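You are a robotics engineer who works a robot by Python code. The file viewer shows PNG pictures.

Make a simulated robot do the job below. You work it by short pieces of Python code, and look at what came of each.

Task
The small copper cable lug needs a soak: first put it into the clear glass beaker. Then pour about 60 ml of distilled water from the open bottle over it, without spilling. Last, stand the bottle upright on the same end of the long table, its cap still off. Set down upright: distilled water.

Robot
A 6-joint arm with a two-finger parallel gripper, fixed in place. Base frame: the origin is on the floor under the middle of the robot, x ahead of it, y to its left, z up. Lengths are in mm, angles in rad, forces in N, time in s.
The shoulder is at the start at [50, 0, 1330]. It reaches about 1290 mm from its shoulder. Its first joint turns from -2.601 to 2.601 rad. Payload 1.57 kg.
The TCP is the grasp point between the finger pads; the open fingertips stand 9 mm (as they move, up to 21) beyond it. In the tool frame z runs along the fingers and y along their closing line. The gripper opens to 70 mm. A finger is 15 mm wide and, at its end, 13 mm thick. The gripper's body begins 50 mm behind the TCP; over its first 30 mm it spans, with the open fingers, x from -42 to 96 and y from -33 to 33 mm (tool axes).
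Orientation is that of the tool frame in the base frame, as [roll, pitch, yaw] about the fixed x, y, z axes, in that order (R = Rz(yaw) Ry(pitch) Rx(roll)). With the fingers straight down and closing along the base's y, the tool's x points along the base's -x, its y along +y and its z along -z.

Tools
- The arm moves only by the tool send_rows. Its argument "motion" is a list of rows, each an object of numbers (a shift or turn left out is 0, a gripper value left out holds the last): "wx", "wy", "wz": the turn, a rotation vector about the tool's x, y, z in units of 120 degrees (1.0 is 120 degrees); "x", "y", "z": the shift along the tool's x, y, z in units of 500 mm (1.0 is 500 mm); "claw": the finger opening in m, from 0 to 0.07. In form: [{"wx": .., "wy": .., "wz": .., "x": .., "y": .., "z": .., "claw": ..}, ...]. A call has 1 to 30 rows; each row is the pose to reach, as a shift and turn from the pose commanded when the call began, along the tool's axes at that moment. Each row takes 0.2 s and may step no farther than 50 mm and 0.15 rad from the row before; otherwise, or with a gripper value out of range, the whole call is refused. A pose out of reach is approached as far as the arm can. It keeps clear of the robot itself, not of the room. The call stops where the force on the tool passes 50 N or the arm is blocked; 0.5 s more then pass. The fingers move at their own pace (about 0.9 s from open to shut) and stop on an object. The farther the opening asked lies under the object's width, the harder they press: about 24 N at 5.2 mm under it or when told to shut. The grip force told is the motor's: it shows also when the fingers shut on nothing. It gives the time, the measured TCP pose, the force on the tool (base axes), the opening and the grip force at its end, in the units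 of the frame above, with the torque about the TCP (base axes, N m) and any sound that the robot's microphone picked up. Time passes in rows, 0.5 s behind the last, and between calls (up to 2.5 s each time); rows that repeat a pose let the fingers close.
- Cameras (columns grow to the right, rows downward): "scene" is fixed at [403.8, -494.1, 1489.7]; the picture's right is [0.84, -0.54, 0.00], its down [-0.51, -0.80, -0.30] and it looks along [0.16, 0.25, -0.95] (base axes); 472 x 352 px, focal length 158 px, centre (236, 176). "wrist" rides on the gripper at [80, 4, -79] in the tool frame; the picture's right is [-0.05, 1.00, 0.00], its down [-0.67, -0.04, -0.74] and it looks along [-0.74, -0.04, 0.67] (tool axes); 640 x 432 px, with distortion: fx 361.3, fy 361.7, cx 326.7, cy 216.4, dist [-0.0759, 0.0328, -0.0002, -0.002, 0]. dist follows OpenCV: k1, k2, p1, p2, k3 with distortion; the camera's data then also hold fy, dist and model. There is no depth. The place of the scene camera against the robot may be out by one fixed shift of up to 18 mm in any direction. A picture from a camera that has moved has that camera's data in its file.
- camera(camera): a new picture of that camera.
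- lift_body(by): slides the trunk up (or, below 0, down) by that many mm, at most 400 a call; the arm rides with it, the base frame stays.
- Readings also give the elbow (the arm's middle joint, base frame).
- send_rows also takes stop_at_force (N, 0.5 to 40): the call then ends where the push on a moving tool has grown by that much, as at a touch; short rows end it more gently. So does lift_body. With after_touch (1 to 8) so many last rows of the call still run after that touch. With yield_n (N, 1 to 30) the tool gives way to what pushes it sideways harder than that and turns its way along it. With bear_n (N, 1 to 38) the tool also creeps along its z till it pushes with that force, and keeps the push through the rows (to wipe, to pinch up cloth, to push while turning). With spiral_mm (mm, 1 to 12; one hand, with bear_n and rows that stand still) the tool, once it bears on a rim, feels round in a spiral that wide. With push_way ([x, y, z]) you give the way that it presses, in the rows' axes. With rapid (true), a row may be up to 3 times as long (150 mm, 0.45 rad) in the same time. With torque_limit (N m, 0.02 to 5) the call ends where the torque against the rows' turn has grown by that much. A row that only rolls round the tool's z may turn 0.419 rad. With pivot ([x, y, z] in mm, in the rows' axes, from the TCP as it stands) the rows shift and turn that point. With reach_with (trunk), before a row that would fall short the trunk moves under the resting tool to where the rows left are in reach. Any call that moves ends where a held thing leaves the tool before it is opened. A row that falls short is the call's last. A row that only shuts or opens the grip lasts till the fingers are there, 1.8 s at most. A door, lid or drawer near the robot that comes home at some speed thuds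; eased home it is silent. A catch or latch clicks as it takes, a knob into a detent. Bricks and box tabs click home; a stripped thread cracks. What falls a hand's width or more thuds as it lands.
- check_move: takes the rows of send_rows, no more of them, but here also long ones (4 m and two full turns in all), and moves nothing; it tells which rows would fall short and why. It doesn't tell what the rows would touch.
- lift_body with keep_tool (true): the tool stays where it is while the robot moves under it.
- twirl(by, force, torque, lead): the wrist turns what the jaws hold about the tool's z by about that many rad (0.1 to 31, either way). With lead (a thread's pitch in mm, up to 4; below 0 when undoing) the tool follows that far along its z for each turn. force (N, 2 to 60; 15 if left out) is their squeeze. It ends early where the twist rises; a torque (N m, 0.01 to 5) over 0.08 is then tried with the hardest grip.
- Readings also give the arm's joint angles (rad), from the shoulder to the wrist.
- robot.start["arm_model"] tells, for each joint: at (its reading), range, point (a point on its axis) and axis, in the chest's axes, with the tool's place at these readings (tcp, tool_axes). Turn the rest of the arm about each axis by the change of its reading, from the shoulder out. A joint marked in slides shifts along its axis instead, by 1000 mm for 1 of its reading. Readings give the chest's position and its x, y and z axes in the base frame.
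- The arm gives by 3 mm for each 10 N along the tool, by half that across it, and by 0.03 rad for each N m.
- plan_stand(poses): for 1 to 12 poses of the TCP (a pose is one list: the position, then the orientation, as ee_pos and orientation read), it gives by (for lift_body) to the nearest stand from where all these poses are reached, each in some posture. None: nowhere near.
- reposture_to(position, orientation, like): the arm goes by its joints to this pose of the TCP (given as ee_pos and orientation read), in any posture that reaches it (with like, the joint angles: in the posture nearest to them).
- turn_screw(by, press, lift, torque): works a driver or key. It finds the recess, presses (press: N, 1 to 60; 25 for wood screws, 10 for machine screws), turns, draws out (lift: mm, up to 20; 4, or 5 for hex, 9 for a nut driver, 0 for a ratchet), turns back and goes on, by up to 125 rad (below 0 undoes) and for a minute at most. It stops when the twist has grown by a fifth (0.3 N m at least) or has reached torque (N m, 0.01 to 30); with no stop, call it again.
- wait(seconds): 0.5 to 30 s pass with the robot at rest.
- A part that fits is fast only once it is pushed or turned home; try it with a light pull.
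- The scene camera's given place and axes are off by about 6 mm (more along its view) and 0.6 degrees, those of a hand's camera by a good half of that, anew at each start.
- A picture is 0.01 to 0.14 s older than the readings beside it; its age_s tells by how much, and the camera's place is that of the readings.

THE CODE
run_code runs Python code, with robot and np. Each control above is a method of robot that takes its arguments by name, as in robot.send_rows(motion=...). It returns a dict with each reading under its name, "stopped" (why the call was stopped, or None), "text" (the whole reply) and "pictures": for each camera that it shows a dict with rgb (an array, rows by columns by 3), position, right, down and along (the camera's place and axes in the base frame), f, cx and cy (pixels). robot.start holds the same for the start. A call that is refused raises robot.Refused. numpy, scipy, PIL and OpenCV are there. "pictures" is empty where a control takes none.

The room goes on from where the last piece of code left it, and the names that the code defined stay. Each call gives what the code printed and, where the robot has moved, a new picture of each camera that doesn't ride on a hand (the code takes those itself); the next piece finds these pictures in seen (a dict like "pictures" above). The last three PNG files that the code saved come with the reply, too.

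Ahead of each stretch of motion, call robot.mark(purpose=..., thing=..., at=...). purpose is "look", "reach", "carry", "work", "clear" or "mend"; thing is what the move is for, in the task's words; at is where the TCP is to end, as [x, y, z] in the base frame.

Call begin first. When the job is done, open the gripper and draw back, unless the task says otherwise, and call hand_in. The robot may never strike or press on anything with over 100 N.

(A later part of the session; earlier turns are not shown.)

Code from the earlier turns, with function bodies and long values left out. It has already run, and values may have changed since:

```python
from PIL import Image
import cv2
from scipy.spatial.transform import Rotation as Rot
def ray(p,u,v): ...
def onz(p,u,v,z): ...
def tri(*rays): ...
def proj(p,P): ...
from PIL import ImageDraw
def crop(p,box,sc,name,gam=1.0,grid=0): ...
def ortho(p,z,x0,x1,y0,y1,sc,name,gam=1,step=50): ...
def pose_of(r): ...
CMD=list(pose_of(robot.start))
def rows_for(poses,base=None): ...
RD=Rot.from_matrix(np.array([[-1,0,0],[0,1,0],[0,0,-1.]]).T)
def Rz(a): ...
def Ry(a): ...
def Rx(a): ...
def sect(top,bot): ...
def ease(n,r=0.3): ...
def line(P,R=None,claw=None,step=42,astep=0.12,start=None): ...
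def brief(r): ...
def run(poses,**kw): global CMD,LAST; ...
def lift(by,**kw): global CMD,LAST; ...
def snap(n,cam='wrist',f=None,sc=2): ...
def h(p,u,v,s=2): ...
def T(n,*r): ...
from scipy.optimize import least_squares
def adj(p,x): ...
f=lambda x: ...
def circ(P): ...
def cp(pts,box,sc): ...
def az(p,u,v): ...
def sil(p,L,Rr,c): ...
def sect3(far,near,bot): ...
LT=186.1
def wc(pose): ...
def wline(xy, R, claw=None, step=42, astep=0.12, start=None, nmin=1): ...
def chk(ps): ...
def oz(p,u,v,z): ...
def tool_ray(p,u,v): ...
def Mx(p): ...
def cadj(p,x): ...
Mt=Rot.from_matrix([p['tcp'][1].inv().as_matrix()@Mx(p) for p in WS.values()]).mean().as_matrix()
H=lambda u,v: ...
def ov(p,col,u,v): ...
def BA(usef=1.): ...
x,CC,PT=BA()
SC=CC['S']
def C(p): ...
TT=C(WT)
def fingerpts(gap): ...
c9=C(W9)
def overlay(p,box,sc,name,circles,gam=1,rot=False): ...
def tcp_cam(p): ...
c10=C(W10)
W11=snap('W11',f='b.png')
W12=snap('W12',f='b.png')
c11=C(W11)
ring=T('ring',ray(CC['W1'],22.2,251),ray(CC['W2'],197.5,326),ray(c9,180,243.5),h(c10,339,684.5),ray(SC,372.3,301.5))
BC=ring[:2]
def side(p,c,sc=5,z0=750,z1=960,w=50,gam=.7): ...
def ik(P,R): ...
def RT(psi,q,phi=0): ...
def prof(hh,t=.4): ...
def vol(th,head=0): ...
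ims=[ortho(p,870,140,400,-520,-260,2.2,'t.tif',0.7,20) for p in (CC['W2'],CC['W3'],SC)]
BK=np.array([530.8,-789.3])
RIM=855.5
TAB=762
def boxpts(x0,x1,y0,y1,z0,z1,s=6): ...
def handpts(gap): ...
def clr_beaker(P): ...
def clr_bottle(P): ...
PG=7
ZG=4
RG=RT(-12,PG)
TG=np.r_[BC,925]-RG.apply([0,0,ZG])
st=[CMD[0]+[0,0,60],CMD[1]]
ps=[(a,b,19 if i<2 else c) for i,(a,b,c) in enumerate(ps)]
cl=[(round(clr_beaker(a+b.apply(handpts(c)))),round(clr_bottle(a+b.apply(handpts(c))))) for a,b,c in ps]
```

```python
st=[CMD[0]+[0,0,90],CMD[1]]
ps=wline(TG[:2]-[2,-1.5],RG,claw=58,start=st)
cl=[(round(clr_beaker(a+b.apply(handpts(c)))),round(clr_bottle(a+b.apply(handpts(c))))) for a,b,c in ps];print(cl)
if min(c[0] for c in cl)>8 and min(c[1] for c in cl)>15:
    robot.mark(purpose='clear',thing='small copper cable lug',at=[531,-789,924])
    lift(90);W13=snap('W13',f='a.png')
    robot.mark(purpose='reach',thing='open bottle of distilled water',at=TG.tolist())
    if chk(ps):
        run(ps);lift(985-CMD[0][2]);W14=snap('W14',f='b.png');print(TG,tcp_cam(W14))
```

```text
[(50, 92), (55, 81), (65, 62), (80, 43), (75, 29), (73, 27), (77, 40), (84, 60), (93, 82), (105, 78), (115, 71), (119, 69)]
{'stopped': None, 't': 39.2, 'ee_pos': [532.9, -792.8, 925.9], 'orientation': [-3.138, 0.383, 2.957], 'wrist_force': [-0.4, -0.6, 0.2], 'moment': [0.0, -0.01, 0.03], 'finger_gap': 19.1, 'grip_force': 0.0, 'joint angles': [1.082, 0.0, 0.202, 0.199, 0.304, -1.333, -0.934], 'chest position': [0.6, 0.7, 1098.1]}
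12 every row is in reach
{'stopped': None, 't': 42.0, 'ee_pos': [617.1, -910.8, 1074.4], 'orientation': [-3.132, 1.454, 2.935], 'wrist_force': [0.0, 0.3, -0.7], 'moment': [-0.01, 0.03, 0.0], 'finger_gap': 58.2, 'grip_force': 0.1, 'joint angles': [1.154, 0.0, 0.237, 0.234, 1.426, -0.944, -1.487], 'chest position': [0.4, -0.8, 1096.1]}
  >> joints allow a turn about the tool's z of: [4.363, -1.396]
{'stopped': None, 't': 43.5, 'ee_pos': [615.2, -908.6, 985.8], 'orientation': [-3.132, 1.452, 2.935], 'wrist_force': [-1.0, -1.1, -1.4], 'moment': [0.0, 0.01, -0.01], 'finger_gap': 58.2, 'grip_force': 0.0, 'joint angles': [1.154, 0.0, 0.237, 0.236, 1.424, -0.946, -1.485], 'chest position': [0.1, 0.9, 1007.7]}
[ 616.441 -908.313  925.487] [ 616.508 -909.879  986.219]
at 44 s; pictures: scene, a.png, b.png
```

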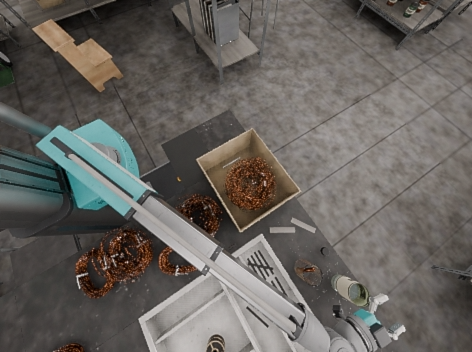

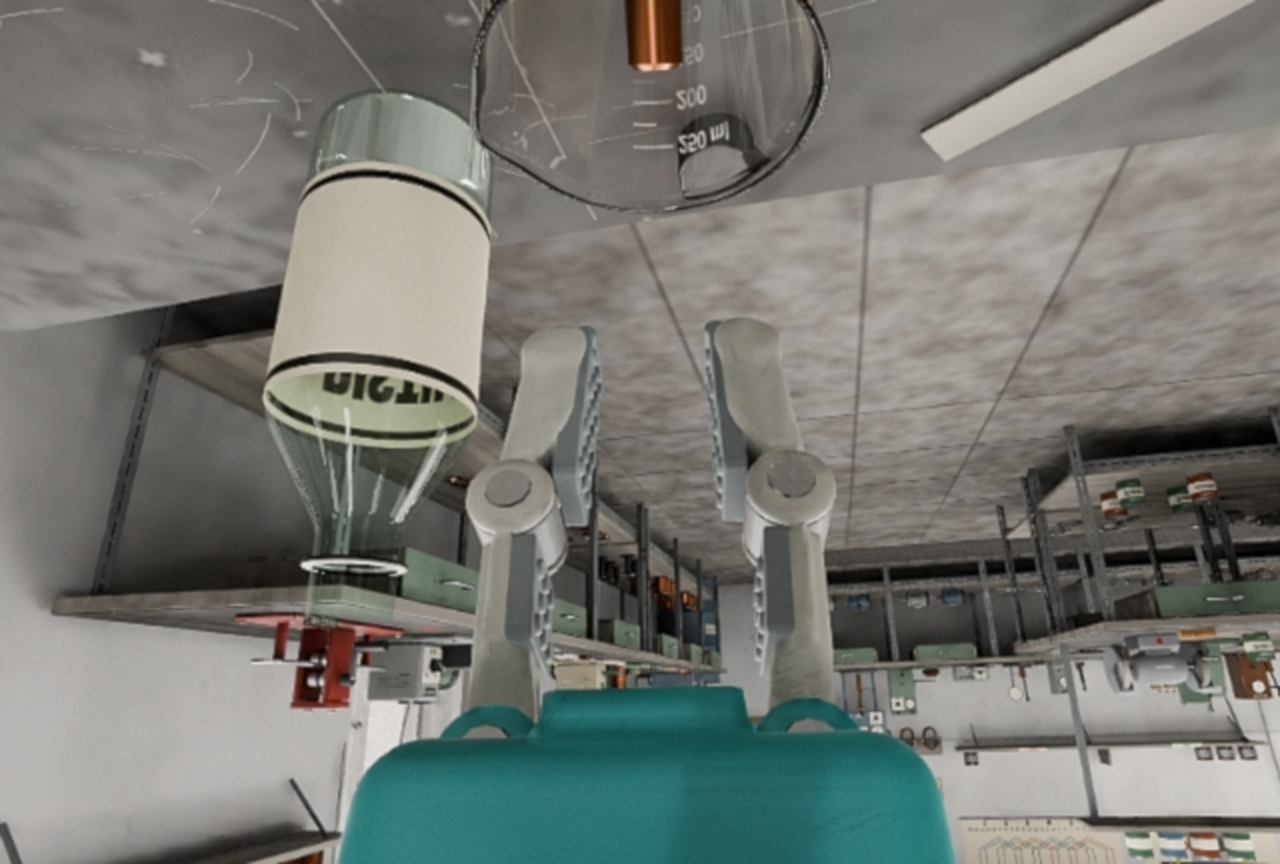

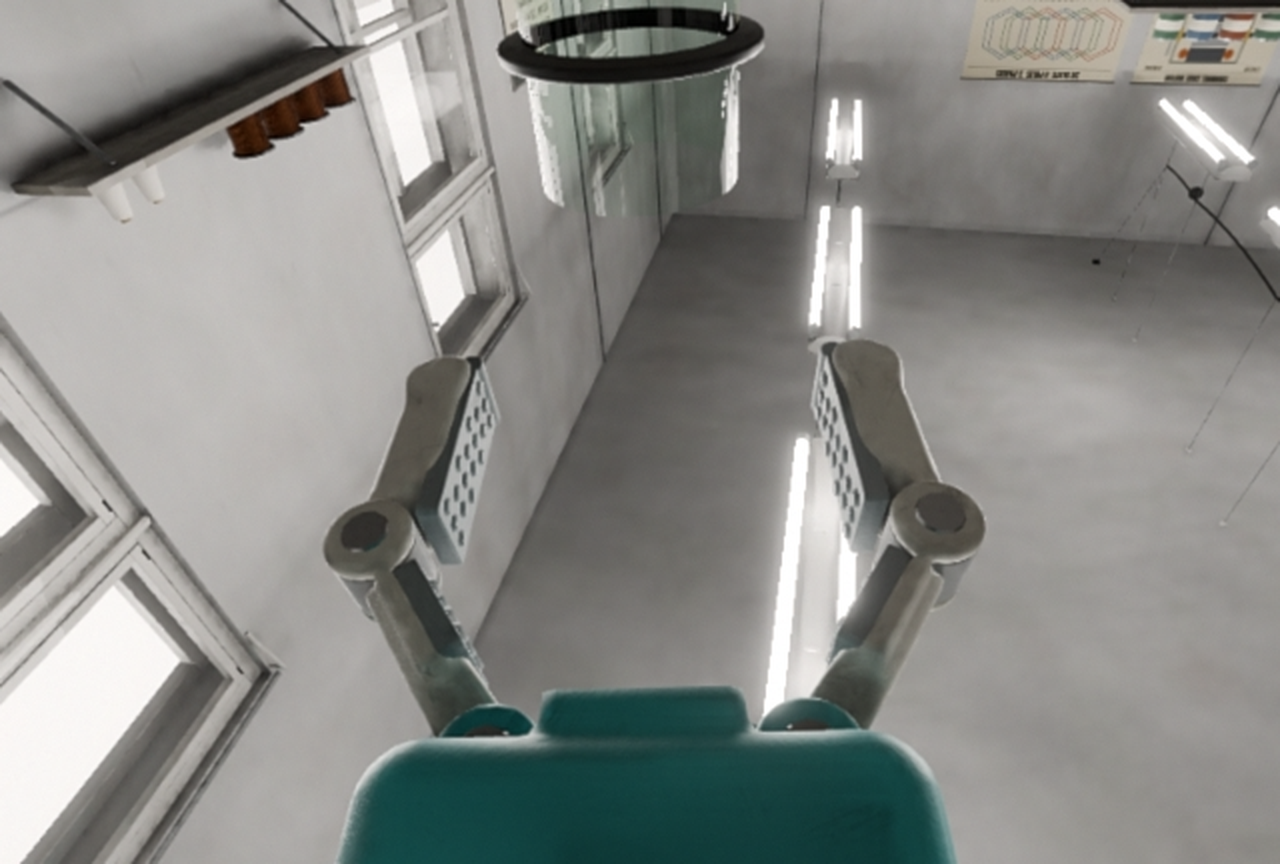

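```python
c13=C(W13);c14=C(W14)
ring=T('ring',ray(CC['W1'],22.2,251),ray(c9,180,243.5),h(c10,339,684.5),h(c13,354,567),h(c14,631,42))
def ringtool(l,r,D=31.7):
    o,d1=h(TT,*l);o,d2=h(TT,*r);a=np.arccos(d1@d2);m=(d1+d2)/np.linalg.norm(d1+d2);return o+m*D/2/np.sin(a/2)
print(ringtool((497,51),(765,35)),RG.inv().apply(ring-tcp_cam(W14)))
def oncyl(p,u,v,c,r,far=True):
    o,d=ray(p,u,v);q=o[:2]-c;A=d[:2]@d[:2];B=q@d[:2];D=B*B-A*(q@q-r*r);return o+d*(-B+(1 if far else -1)*np.sqrt(max(D,0)))/A
for n,v in ((250,146.5),(225,124),(200,102.5),(175,81)):print(n,oncyl(c13,645/2-.5,v/2-.5,BK,32.7))
lift(-60);W15=snap('W15',f='b.png');print(tcp_cam(W15))
```

```text
ring [ 620.986 -910.229  927.417] [1.2 0.4 0.3 1.2 0.1]
[58.674  0.747  9.18 ] [57.821  0.589 11.586]
250 [ 561.941 -799.275  837.183]
225 [ 561.979 -799.157  829.798]
200 [ 562.016 -799.04   822.513]
175 [ 562.053 -798.918  814.992]
{'stopped': None, 't': 44.8, 'ee_pos': [616.0, -910.3, 924.6], 'orientation': [-3.134, 1.449, 2.935], 'wrist_force': [0.8, -0.2, 0.2], 'moment': [0.04, 0.01, -0.02], 'finger_gap': 58.2, 'grip_force': 0.1, 'joint angles': [1.154, 0.0, 0.237, 0.236, 1.419, -0.946, -1.482], 'chest position': [0.1, 0.2, 948.0]}
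[ 615.864 -909.107  926.932]
at 45 s; pictures: scene, b.png
```

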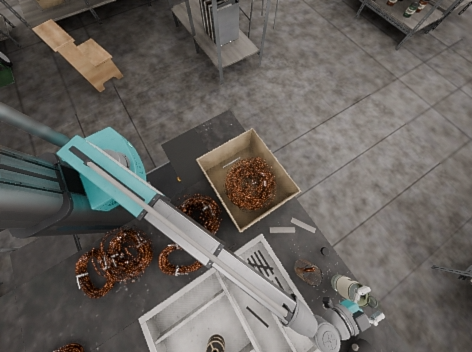

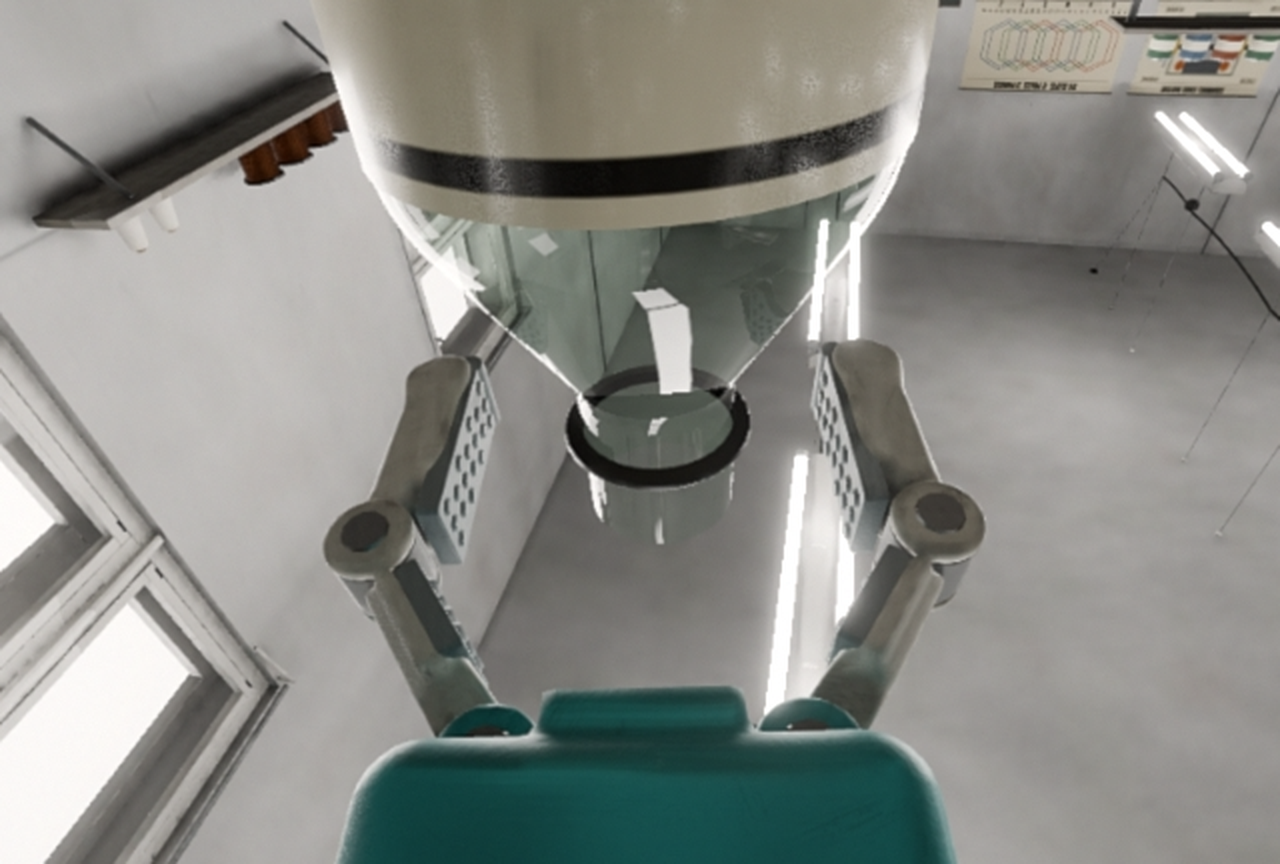

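```python
print(ringtool((566,431),(750,421)))
print('beaker',sil(c11,[H(466,170),H(446,370)],[H(838,170),H(868,370)],BK)[3],sil(c10,[H(482,10),H(472,120)],[H(815,10),H(824,120)],BK)[3])
r=run([(CMD[0],CMD[1],0)])
W16=snap('W16',f='b.png')
```

```text
[-1.907  0.849  2.563]
beaker 67.67103282611728 67.31805391652169
{'stopped': None, 't': 45.8, 'ee_pos': [616.2, -910.2, 924.3], 'orientation': [-3.129, 1.446, 2.94], 'wrist_force': [0.1, 0.1, -0.2], 'mean force': [0.01, 0.17, -0.04], 'moment': [-0.01, -0.01, -0.02], 'finger_gap': 26.3, 'grip_force': 24.0, 'joint angles': [1.154, 0.0, 0.237, 0.236, 1.417, -0.946, -1.482], 'chest position': [0.1, 0.3, 948.1]}
  >> joints allow a turn about the tool's z of: [4.363, -1.396]
at 46 s; pictures: scene, b.png
```

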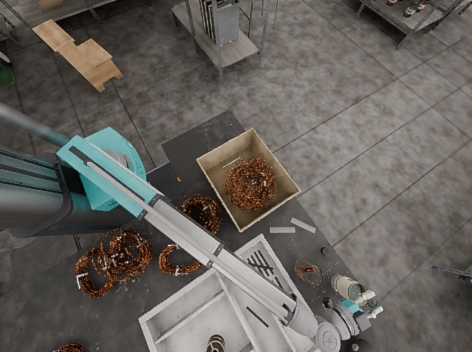

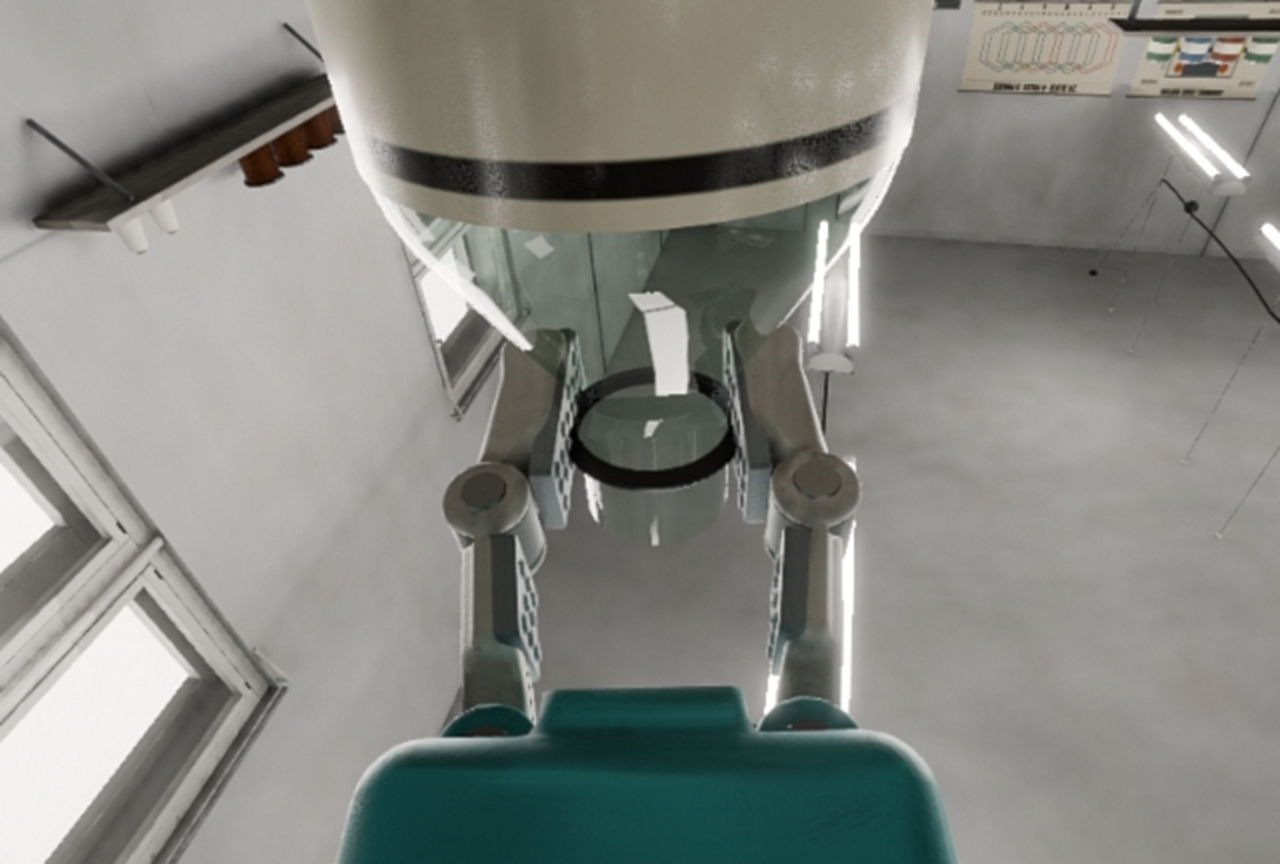

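```python
N0=np.array([0,0,3.5]);UB=np.array([-np.cos(np.radians(7.1)),0,-np.sin(np.radians(7.1))]);HG=163.3
def bottlepts(ub=None):
    ub=UB if ub is None else ub
    e1=np.cross(ub,[0,0,1.]);e1/=np.linalg.norm(e1);e2=np.cross(ub,e1)
    return np.array([N0+(hh-HG)*ub+prof(hh,0)*(np.cos(t)*e1+np.sin(t)*e2) for hh in np.linspace(0,182,47) for t in np.linspace(0,6.283,36)])
BP=bottlepts();HP=handpts(26.3)
def lip_of(P,R,ub=None):
    ub=UB if ub is None else ub
    u=R.apply(ub);dn=np.array([0,0,-1.])+u[2]*u;n=np.linalg.norm(dn)
    return P+R.apply(N0+(182-HG)*ub)+12.5*dn/max(n,.2),np.degrees(np.arccos(u[2])),np.degrees(np.arctan2(u[1],u[0]))
def pose_lip(xy,psi,q,phi,wz):
    R=RT(psi,q,phi);l=lip_of(np.zeros(3),R)[0]
    return (np.array([xy[0]-l[0],xy[1]-l[1],wz+R.apply([0,0,LT])[2]]),R,None)
def report(ps):
    for P,R,_ in ps:
        b=P+R.apply(BP);hnd=P+R.apply(HP);l,th,g=lip_of(P,R)
        print(P.round(0),'lip',(l-np.r_[BK,RIM]).round(0),'tilt %.1f az %.0f'%(th,g),'bk %.0f %.0f'%(clr_beaker(b),clr_beaker(hnd)),'tab %.0f %.0f'%(b[:,2].min()-TAB,hnd[:,2].min()-TAB),ik(P,R).round(2))
UP=15;WZ=wc(CMD)[2]+UP
MD=np.array([np.cos(np.radians(66)),np.sin(np.radians(66))]);LF=BK-9*MD
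def sm(x): x=np.clip(x,0,1);return x*x*(3-2*x)
def carry_path(P0,n=24,ss=None):
    P1=pose_lip(LF-12*MD,-30,13,60,WZ)[0][:2];Pm=np.array([505,-925.]);out=[]
    for s in (ease(n,.35) if ss is None else ss):
        xy=(1-s)**2*P0+2*s*(1-s)*Pm+s*s*P1
        R=RT(-12-18*s,7+6*s**3,60*s**1.7);out.append((np.r_[xy,WZ+R.apply([0,0,LT])[2]],R,None))
    return out
PGRASP=CMD[0].copy()
ps=carry_path(PGRASP[:2]);report(ps[::2]+ps[-1:])
def tilt_pose(phi):
    k=np.clip((phi-60)/22,0,1);return pose_lip(LF-12*(1-k)**2*MD,-30,13+8*k,phi,WZ)
report([tilt_pose(f) for f in (64,68,72,76,80,84,88,92,96)])
```

```text
[ 613. -907.  940.] lip [  86. -118.  103.] tilt 0.1 az 163 bk 77 33 tab 14 71 [  1.16 948.89   1.42  -0.95  -1.48 962.68]
[ 605. -908.  940.] lip [  77. -119.  103.] tilt 0.3 az 95 bk 74 35 tab 14 71 [  1.16 944.66   1.42  -0.94  -1.49 962.68]
[ 590. -910.  940.] lip [  63. -119.  103.] tilt 1.7 az 79 bk 69 40 tab 13 70 [  1.18 936.39   1.42  -0.93  -1.51 962.68]
[ 571. -909.  940.] lip [  46. -115.  102.] tilt 4.6 az 75 bk 65 46 tab 12 69 [  1.19 924.61   1.42  -0.92  -1.56 962.68]
[ 554. -906.  939.] lip [  31. -106.  100.] tilt 9.2 az 72 bk 63 53 tab 10 67 [  1.2  910.33   1.41  -0.89  -1.63 962.68]
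[ 539. -900.  938.] lip [ 18. -96.  97.] tilt 15.0 az 69 bk 61 59 tab 9 66 [  1.21 894.54   1.4   -0.87  -1.72 962.68]
[ 528. -891.  937.] lip [  7. -86.  93.] tilt 21.9 az 67 bk 58 59 tab 10 66 [  1.21 877.27   1.38  -0.84  -1.83 962.68]
[ 519. -879.  934.] lip [ -1. -73.  88.] tilt 29.9 az 65 bk 54 59 tab 13 68 [  1.21 858.52   1.36  -0.81  -1.95 962.68]
[ 512. -864.  931.] lip [ -6. -57.  82.] tilt 38.8 az 63 bk 49 58 tab 20 72 [  1.21 838.5    1.32  -0.77  -2.07 962.68]
[ 509. -849.  927.] lip [ -8. -41.  74.] tilt 47.7 az 62 bk 43 47 tab 29 79 [  1.2  819.33   1.28  -0.73  -2.19 962.68]
[ 508. -835.  923.] lip [ -9. -28.  68.] tilt 54.8 az 61 bk 38 39 tab 39 86 [  1.19 804.28   1.24  -0.71  -2.28 962.68]
[ 508. -827.  921.] lip [ -9. -20.  64.] tilt 58.7 az 61 bk 34 35 tab 45 90 [  1.18 796.03   1.21  -0.69  -2.33 962.68]
[ 508. -826.  921.] lip [ -9. -19.  63.] tilt 59.3 az 61 bk 34 34 tab 45 91 [  1.18 794.97   1.21  -0.69  -2.34 962.68]
[ 510. -823.  916.] lip [ -7. -16.  57.] tilt 63.1 az 61 bk 31 29 tab 49 94 [  1.18 793.09   1.17  -0.69  -2.37 962.68]
[ 512. -820.  912.] lip [ -6. -13.  51.] tilt 67.0 az 61 bk 29 24 tab 54 97 [  1.17 791.88   1.13  -0.7   -2.41 962.68]
[ 513. -817.  907.] lip [ -5. -10.  45.] tilt 70.8 az 62 bk 26 19 tab 58 101 [  1.17 791.31   1.09  -0.7   -2.45 962.68]
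[ 514. -816.  903.] lip [-4. -9. 39.] tilt 74.5 az 62 bk 24 14 tab 63 105 [  1.17 791.38   1.05  -0.71  -2.49 962.68]
[ 515. -815.  898.] lip [-4. -8. 33.] tilt 78.2 az 63 bk 22 10 tab 68 103 [  1.16 792.09   1.02  -0.72  -2.53 962.68]
[ 516. -814.  896.] lip [-4. -8. 29.] tilt 81.9 az 65 bk 22 8 tab 76 101 [  1.16 792.66   1.    -0.72  -2.59 962.68]
[ 516. -814.  896.] lip [-4. -8. 28.] tilt 85.6 az 66 bk 23 8 tab 86 102 [  1.16 792.57   1.    -0.72  -2.66 962.68]
[ 517. -813.  896.] lip [-4. -8. 27.] tilt 89.3 az 67 bk 24 8 tab 97 102 [  1.16 792.4    1.    -0.72  -2.72 962.68]
[ 518. -813.  896.] lip [-4. -8. 26.] tilt 93.0 az 69 bk 26 8 tab 102 101 [  1.16 792.15   1.    -0.72  -2.79 962.68]
at 46 s; pictures: none, as the robot has not moved
```

```python
UP=18;WZ=wc(CMD)[2]+UP
robot.mark(purpose='carry',thing='open bottle of distilled water',at=tilt_pose(60)[0].tolist())
r=lift(UP)
r=robot.wait(seconds=1.5);LAST=r;brief(r)
W17=snap('W17',f='b.png')
```

```text
{'stopped': None, 't': 46.7, 'ee_pos': [617.6, -909.7, 944.8], 'orientation': [-3.134, 1.446, 2.933], 'wrist_force': [-0.5, 0.1, -3.9], 'moment': [-0.05, 0.06, 0.01], 'finger_gap': 26.3, 'grip_force': 23.9, 'joint angles': [1.154, 0.0, 0.237, 0.234, 1.415, -0.946, -1.48], 'chest position': [0.1, -0.4, 967.9]}
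{'stopped': None, 't': 48.2, 'ee_pos': [618.0, -910.0, 944.6], 'orientation': [-3.136, 1.446, 2.934], 'wrist_force': [-0.7, -0.6, -4.6], 'mean force': [-0.13, -0.15, -4.11], 'moment': [-0.03, -0.03, 0.0], 'finger_gap': 26.3, 'grip_force': 23.7, 'joint angles': [1.154, 0.0, 0.237, 0.236, 1.415, -0.946, -1.48], 'chest position': [0.1, -0.4, 967.9]}
at 48 s; pictures: scene, b.png
```

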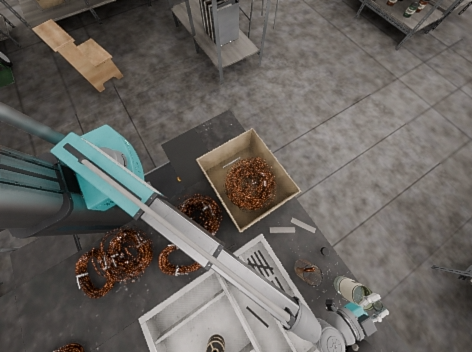

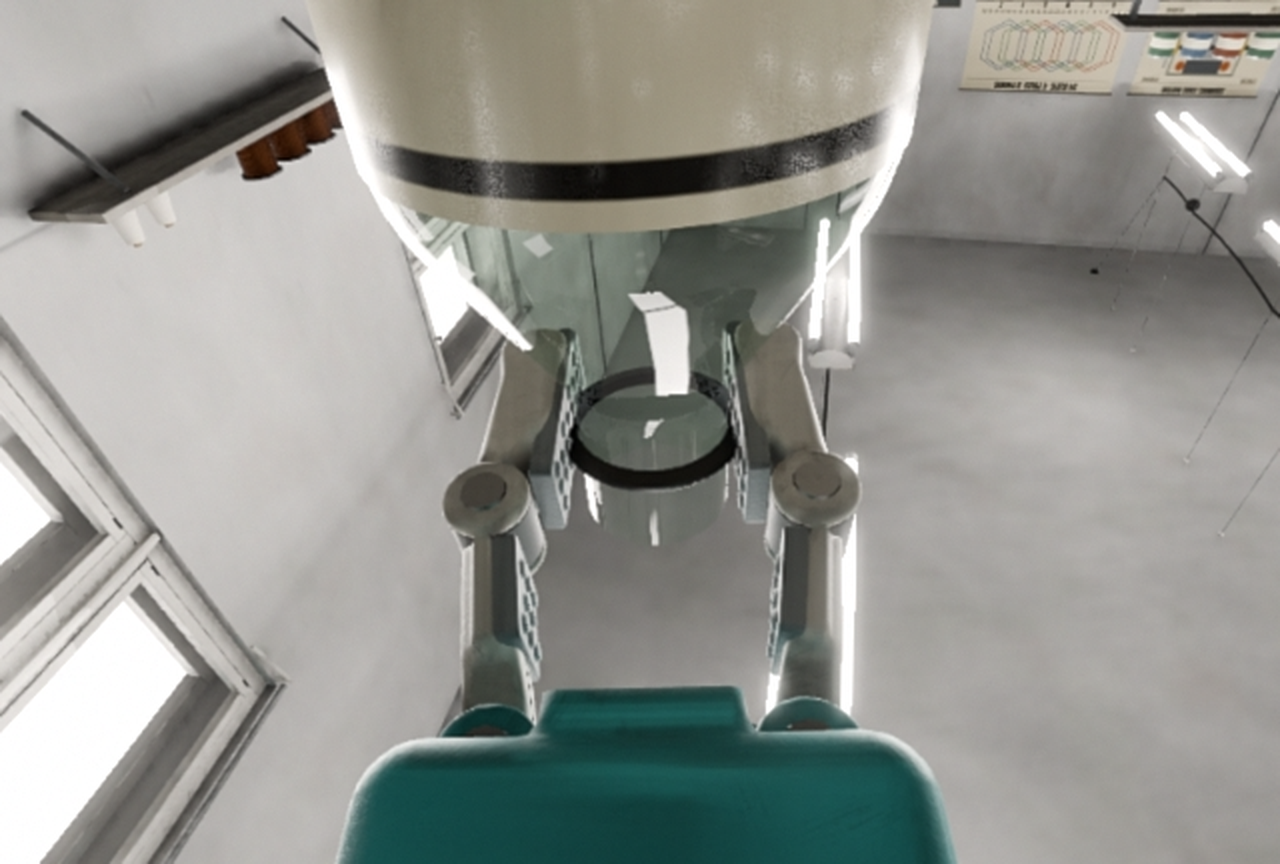

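```python
ps=carry_path(PGRASP[:2],n=24)
if chk(ps):
    r=run(ps+[ps[-1]]*3);W18=snap('W18',f='b.png');print(tcp_cam(W18),CMD[0],lip_of(*pose_of(r)))
```

```text
24 every row is in reach
{'stopped': None, 't': 54.1, 'ee_pos': [509.6, -830.1, 924.5], 'orientation': [-1.827, 0.507, -2.226], 'wrist_force': [0.1, -0.1, -4.0], 'mean force': [-0.23, 0.15, -4.17], 'moment': [0.35, -0.17, 0.0], 'finger_gap': 26.3, 'grip_force': 24.2, 'joint angles': [1.182, 0.0, 0.161, 0.157, 1.211, -0.682, -2.339], 'chest position': [-0.1, -1.2, 966.9]}
  >> joints allow a turn about the tool's z of: [5.236, -0.524]
[ 508.745 -829.442  923.702] [ 508.274 -826.346  923.816] (array([ 523.625, -812.285,  922.489]), np.float64(59.388427297851166), np.float64(60.44542158516641))
at 54 s; pictures: scene, b.png
```

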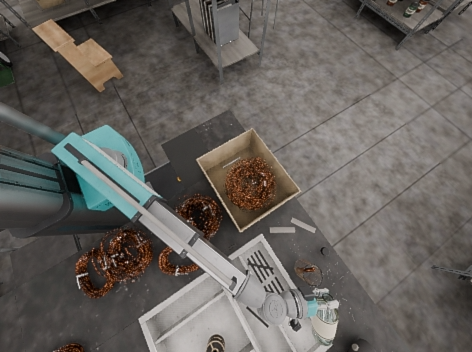

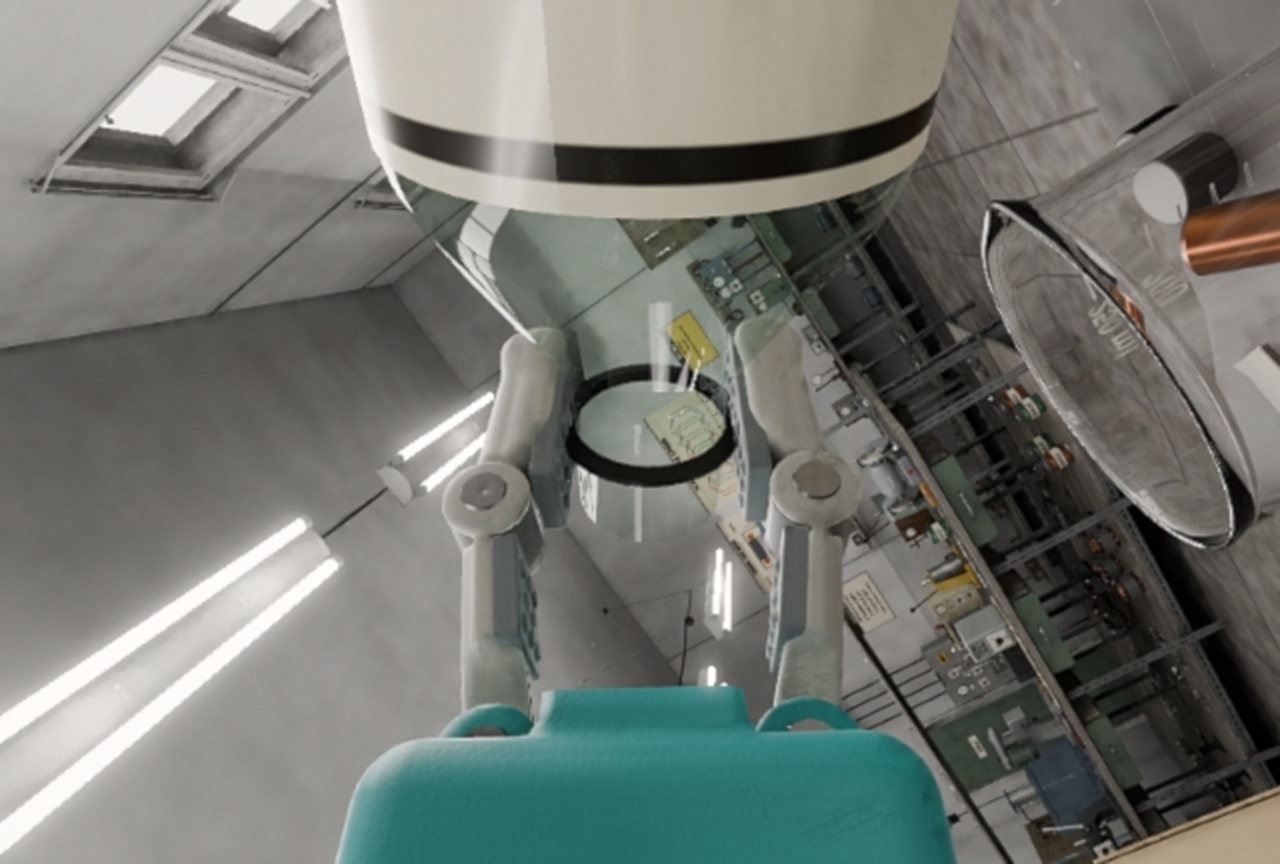

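```python
from scipy.ndimage import map_coordinates,gaussian_filter
from scipy.optimize import minimize
def bmodel(x):
    ub=Rot.from_rotvec([0,np.radians(x[3]),np.radians(x[4])]).apply(UB);n=N0+x[:3]
    e1=np.cross(ub,[0,0,1.]);e1/=np.linalg.norm(e1);e2=np.cross(ub,e1)
    if e2[2]>0:e2=-e2
    return n,ub,(lambda hh,r,t:n+np.outer(hh-HG+0*t,ub)+r*(np.outer(np.cos(t),e2)+np.outer(np.sin(t),e1)))
def bfit(p,x0):
    g=p['rgb'].astype(float).mean(2)
    t1=np.radians(np.linspace(-66,66,60));t2=np.radians(np.r_[np.linspace(-60,60,25),np.linspace(140,220,12)])
    for sg in (4,2):
        G=np.log(gaussian_filter(g,sg)+25)
        def cost(x):
            n,ub,c=bmodel(x);S=lambda P:map_coordinates(G,proj(TT,P)[:,::-1].T,order=1).mean()
            return S(c(HS,34.5,t1))+.7*S(c(HR,14.3,t2))
        s=minimize(cost,x0,method='Powell',options=dict(xtol=1e-3,ftol=1e-6),bounds=[(a-4,a+4) for a in x0]) if 0 else minimize(cost,x0,method='Nelder-Mead',options=dict(initial_simplex=np.vstack([x0,x0+np.eye(5)*.7]),xatol=.01,fatol=1e-5,maxiter=3000));x0=s.x
    return x0
def draw(p,x,name,levels=(),sc=2):
    im=Image.fromarray(p['rgb']).resize((640*sc,432*sc),Image.LANCZOS);d=ImageDraw.Draw(im);n,ub,c=bmodel(x);t=np.linspace(0,6.283,50)
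    def dots(uv,col):
        for u,v in uv:
            a,b=(u+.5)*sc,(v+.5)*sc
            if abs(a)<3000 and abs(b)<3000:d.ellipse([a-1.5,b-1.5,a+1.5,b+1.5],fill=col)
    for hh,r in((HS,34.5),(HR,14.3),(182,12.5),(85,34.5)):dots(proj(TT,c(hh,r,t)),'red')
    for z,r in [(RIM,34.6)]+[(z,32.5) for z in levels]:dots(proj(C(p),np.c_[BK[0]+r*np.cos(t),BK[1]+r*np.sin(t),z+0*t]),'cyan')
    im.save(name)
HS=108.7;HR=165.4
x17=bfit(W17,np.zeros(5));x18=bfit(W18,x17+[0,0,0,0,2]);print(x17,x18)
draw(W17,x17,'o17.png');draw(W18,x18,'o18.png')
def campose(P,R):
    q=dict(TT);q['position']=P+R.apply(TT['position'])
    for k in('right','down','along'):q[k]=R.apply(np.array(TT[k]))
    return q
for q,wz in((21,963),(15,944)):
    P,R,_=pose_lip(LF,-30,q,92,wz);t=np.radians([-20,10,40,70,100])
    print(P,proj(campose(P,R),np.c_[BK[0]+32.5*np.cos(t),BK[1]+32.5*np.sin(t),781.5+0*t]).round(0).tolist(),proj(campose(P,R),np.c_[BK[0]+32.5*np.cos(t),BK[1]+32.5*np.sin(t),765+0*t]).round(0).tolist())
```

```text
[-17.427  -0.118  11.553 -13.128  -1.673] [-9.527 -1.137  7.104 -7.685  3.801]
[ 517.049 -813.282  896.308] [[502.0, 157.0], [501.0, 185.0], [512.0, 214.0], [531.0, 237.0], [558.0, 250.0]] [[525.0, 150.0], [524.0, 178.0], [534.0, 206.0], [554.0, 228.0], [582.0, 240.0]]
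[ 517.025 -813.075  895.834] [[521.0, 169.0], [518.0, 198.0], [526.0, 228.0], [545.0, 254.0], [571.0, 270.0]] [[546.0, 163.0], [543.0, 193.0], [552.0, 222.0], [571.0, 247.0], [599.0, 262.0]]
at 54 s; pictures: o17.png, o18.png
```

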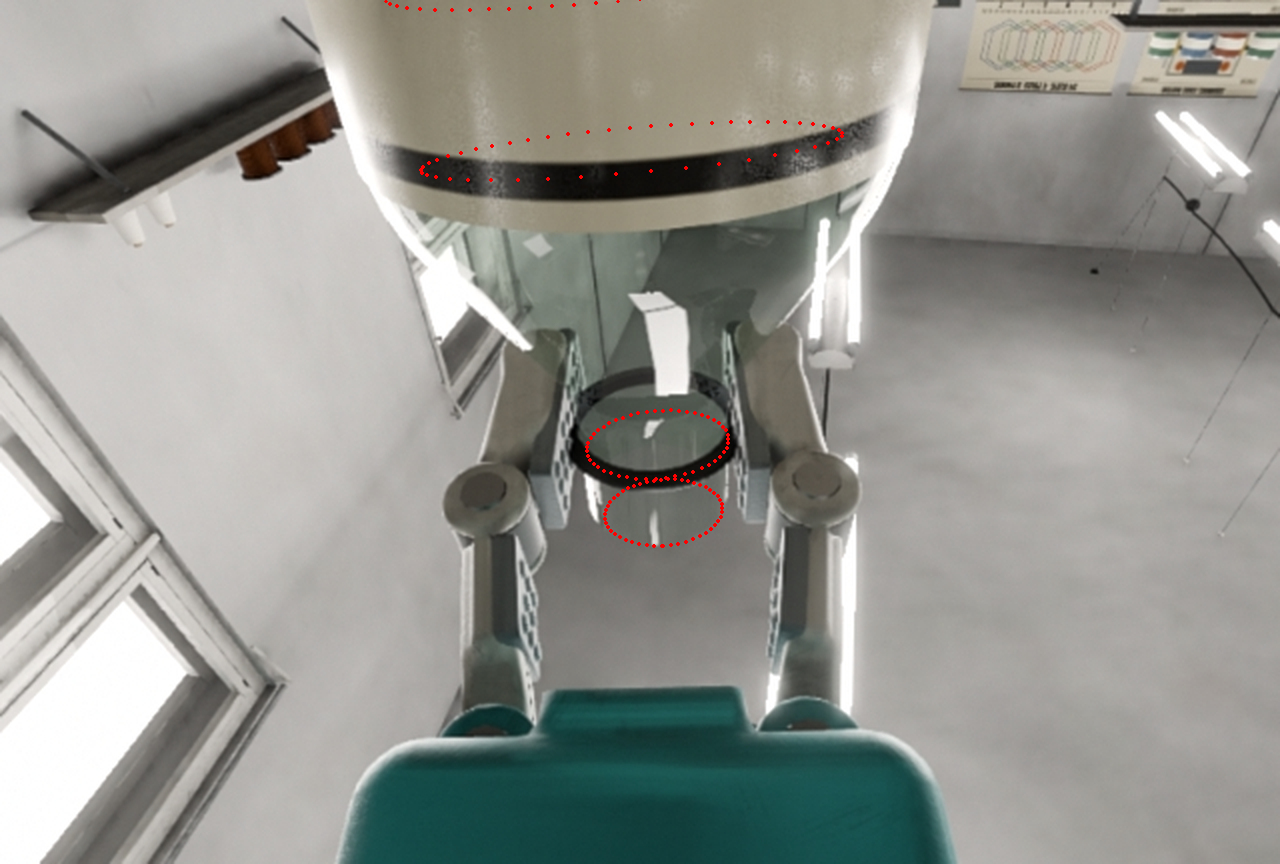

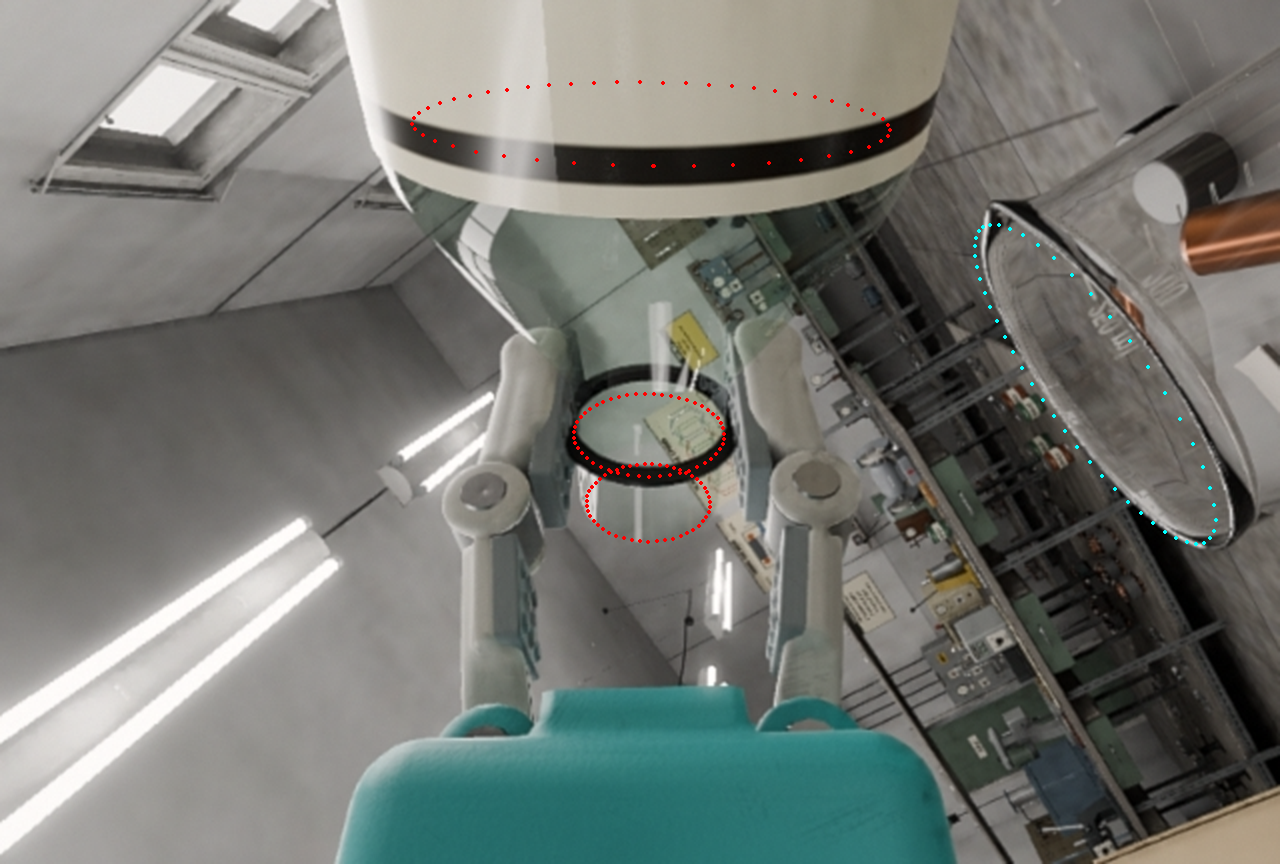

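```python
def bfeat(p):
    g=gaussian_filter(p['rgb'].astype(float).mean(2),.8);F={}
    def dark(u,v0,v1):
        c=g[v0:v1,u];i=c.argmin();th=(c[i]+np.percentile(c,85))/2;a=i;b=i
        while a>0 and c[a]<th:a-=1
        while b<len(c)-1 and c[b]<th:b+=1
        if c[a]<th or c[b]<th: return (u,v0+i)
        return (u,v0+(a+(c[a]-th)/(c[a]-c[a+1]+1e-9)+b-(c[b]-th)/(c[b]-c[b-1]+1e-9))/2)
    F['s']=np.array([dark(u,30,112) for u in range(215,445,6)])
    F['r']=np.array([dark(u,226,250) for u in range(310,345,4)]+[dark(u,176,200) for u in range(308,324,4)])
    F['L']=[];F['R']=[]
    for v in range(4,36,4):
        d=np.gradient(g[v]);F['L'].append((145+abs(d[145:200]).argmax(),v));F['R'].append((452+abs(d[452:500]).argmax(),v))
    return F
def bfit(p):
    F=bfeat(p);D={k:np.array([ray(TT,*q)[1] for q in v]) for k,v in F.items()};o=TT['position']
    def f(x):
        n,ub,c=bmodel(x);r=[x[:3]/np.array([1,.5,1.5])]
        for k in 'LR':
            m=np.cross(D[k],ub);m/=np.linalg.norm(m,axis=1)[:,None];r.append((abs(m@(o-n))-34.5)/.2)
        for k,hh,rr,t in(('s',HS,34.5,np.linspace(-1.3,1.3,900)),('r',HR,14.3,np.linspace(0,6.283,900))):
            uv=proj(TT,c(hh,rr,t));r.append(np.linalg.norm(F[k][:,None]-uv[None],axis=2).min(1)/1.)
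        return np.concatenate(r)
    s=least_squares(f,np.zeros(5)+.01,loss='cauchy',diff_step=None);return s.x
x17=bfit(W17);x18=bfit(W18);print(x17,x18,bfit(W16))
draw(W18,x18,'o18.png')
```

```text
[ 0.634  0.133 -0.111  0.354  0.142] [ 1.259 -0.299 -0.075 -0.251  3.151] [ 0.597  0.092 -0.109  0.294  0.181]
at 54 s; pictures: o18.png
```

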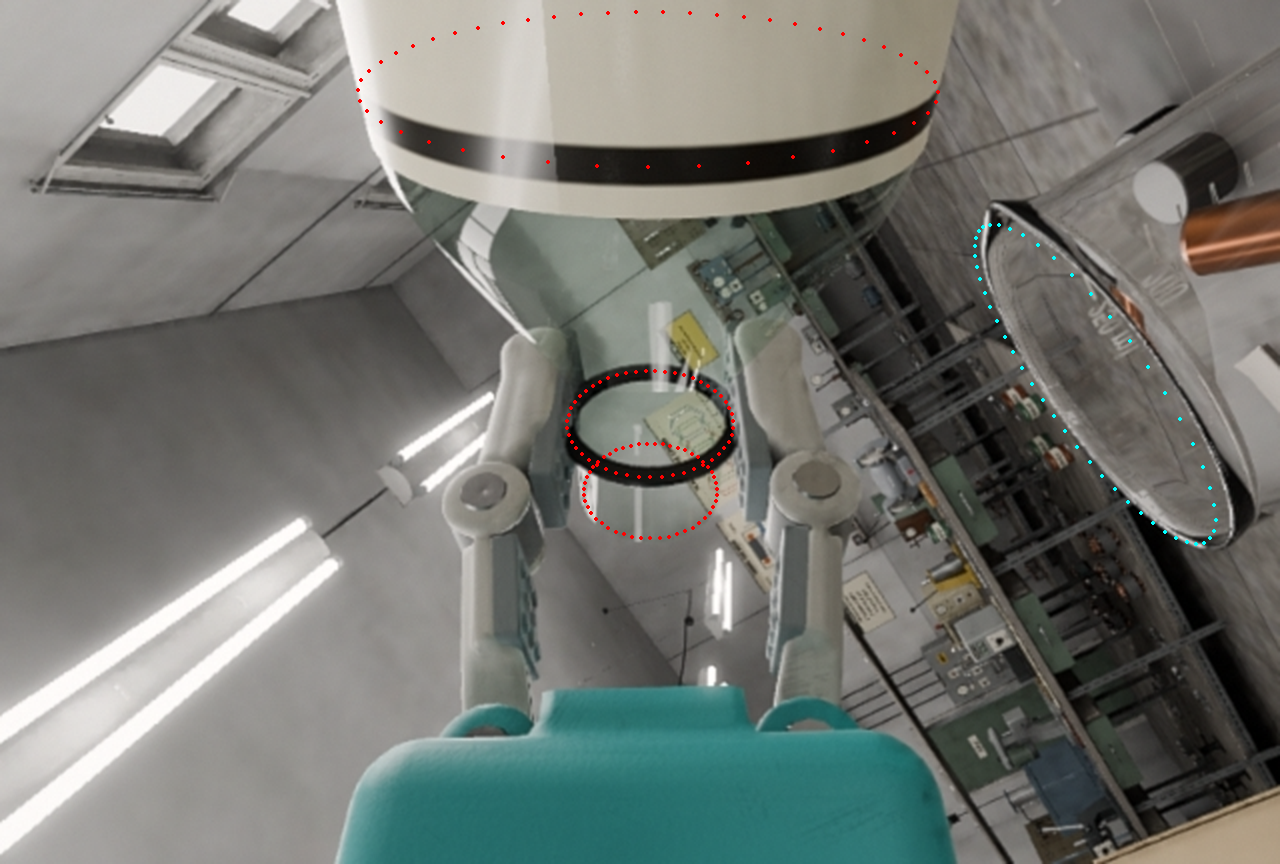

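```python
UBS=bmodel(np.array([0,0,0,-1,3.5]))[1]
WZ_CARRY=WZ;WZ=WZ-21
def tilt_pose(phi):
    k=np.clip((phi-60)/22,0,1);R=RT(-30,13+2.2*k,phi);l=lip_of(np.zeros(3),R,UBS)[0];xy=LF+[0,1.5]-13*(1-k)**2*MD
    return (np.array([xy[0]-l[0],xy[1]-l[1],WZ+R.apply([0,0,LT])[2]]),R,None)
BP=bottlepts(UBS)
report([(CMD[0]-[0,0,21],CMD[1],None)]+[tilt_pose(f) for f in (60,65,70,76,82,90,96,100)])
def look(n,levels=()):
    p=snap(n);x=bfit(p);R=Rot.from_matrix(Mx(p)@Mt.T);l,th,g=lip_of(tcp_cam(p),R,bmodel(x-x17)[1])
    print('inhand',x-x17,'tilt %.2f'%th,'lip',l-np.r_[BK,RIM],'keeps %.0f ml'%vol(th));return p,x
ps=[tilt_pose(60+22*s) for s in ease(14)]
ok=min(min(clr_beaker(P+R.apply(BP)),clr_beaker(P+R.apply(HP))) for P,R,_ in ps)>7.5
if ok:
    robot.mark(purpose='work',thing='pour distilled water from the bottle into the beaker',at=tilt_pose(93)[0].tolist())
    lift(-21)
    if chk(ps):
        run(ps+[ps[-1]]*3);W19,x19=look('W19');draw(W19,x19,'o19.png')
```

```text
[ 508. -826.  903.] lip [ -9. -19.  45.] tilt 59.3 az 61 bk 22 17 tab 20 73 [  1.18 794.97   1.21  -0.69  -2.34 944.68]
[ 508. -826.  903.] lip [ -9. -19.  45.] tilt 59.3 az 61 bk 22 17 tab 20 73 [  1.18 794.41   1.21  -0.69  -2.34 944.68]
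[ 510. -821.  901.] lip [ -7. -14.  42.] tilt 64.1 az 61 bk 20 14 tab 28 79 [  1.18 791.3    1.19  -0.69  -2.41 944.68]
[ 512. -818.  900.] lip [ -5. -11.  38.] tilt 68.9 az 62 bk 19 12 tab 38 86 [  1.17 789.05   1.18  -0.69  -2.48 944.68]
[ 514. -815.  898.] lip [-4. -8. 34.] tilt 74.7 az 64 bk 18 10 tab 50 95 [  1.17 787.48   1.16  -0.69  -2.57 944.68]
[ 515. -813.  896.] lip [-4. -7. 30.] tilt 80.5 az 65 bk 19 8 tab 63 102 [  1.17 787.13   1.15  -0.69  -2.67 944.68]
[ 516. -813.  896.] lip [-4. -7. 28.] tilt 88.1 az 67 bk 22 9 tab 84 103 [  1.16 786.8    1.14  -0.69  -2.8  944.68]
[ 517. -812.  896.] lip [-4. -7. 26.] tilt 93.9 az 68 bk 24 9 tab 99 102 [  1.16 786.36   1.14  -0.69  -2.91 944.68]
[ 518. -811.  896.] lip [-4. -8. 25.] tilt 97.7 az 70 bk 26 9 tab 103 102 [  1.16 785.97   1.14  -0.68  -2.98 944.68]
{'stopped': None, 't': 54.8, 'ee_pos': [509.8, -830.0, 902.2], 'orientation': [-1.828, 0.507, -2.226], 'wrist_force': [0.3, 0.4, -4.2], 'moment': [0.32, -0.17, 0.0], 'finger_gap': 26.3, 'grip_force': 23.9, 'joint angles': [1.182, 0.0, 0.161, 0.157, 1.211, -0.684, -2.337], 'chest position': [0.1, -0.7, 946.2]}
14 every row is in reach
{'stopped': None, 't': 58.2, 'ee_pos': [517.8, -817.4, 896.6], 'orientation': [-1.837, 0.131, -2.129], 'wrist_force': [0.0, 0.1, -3.7], 'mean force': [0.05, 0.07, -3.86], 'moment': [0.36, -0.13, 0.0], 'finger_gap': 26.3, 'grip_force': 24.1, 'joint angles': [1.166, 0.0, 0.157, 0.155, 1.148, -0.689, -2.672], 'chest position': [0.0, -0.3, 946.0]}
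  >> joints allow a turn about the tool's z of: [5.585, -0.349]
inhand [ 0.638 -0.374  0.119 -2.512  3.298] tilt 76.90 lip [ -2.229 -11.518  31.827] keeps 355 ml
at 58 s; pictures: scene, o19.png
```

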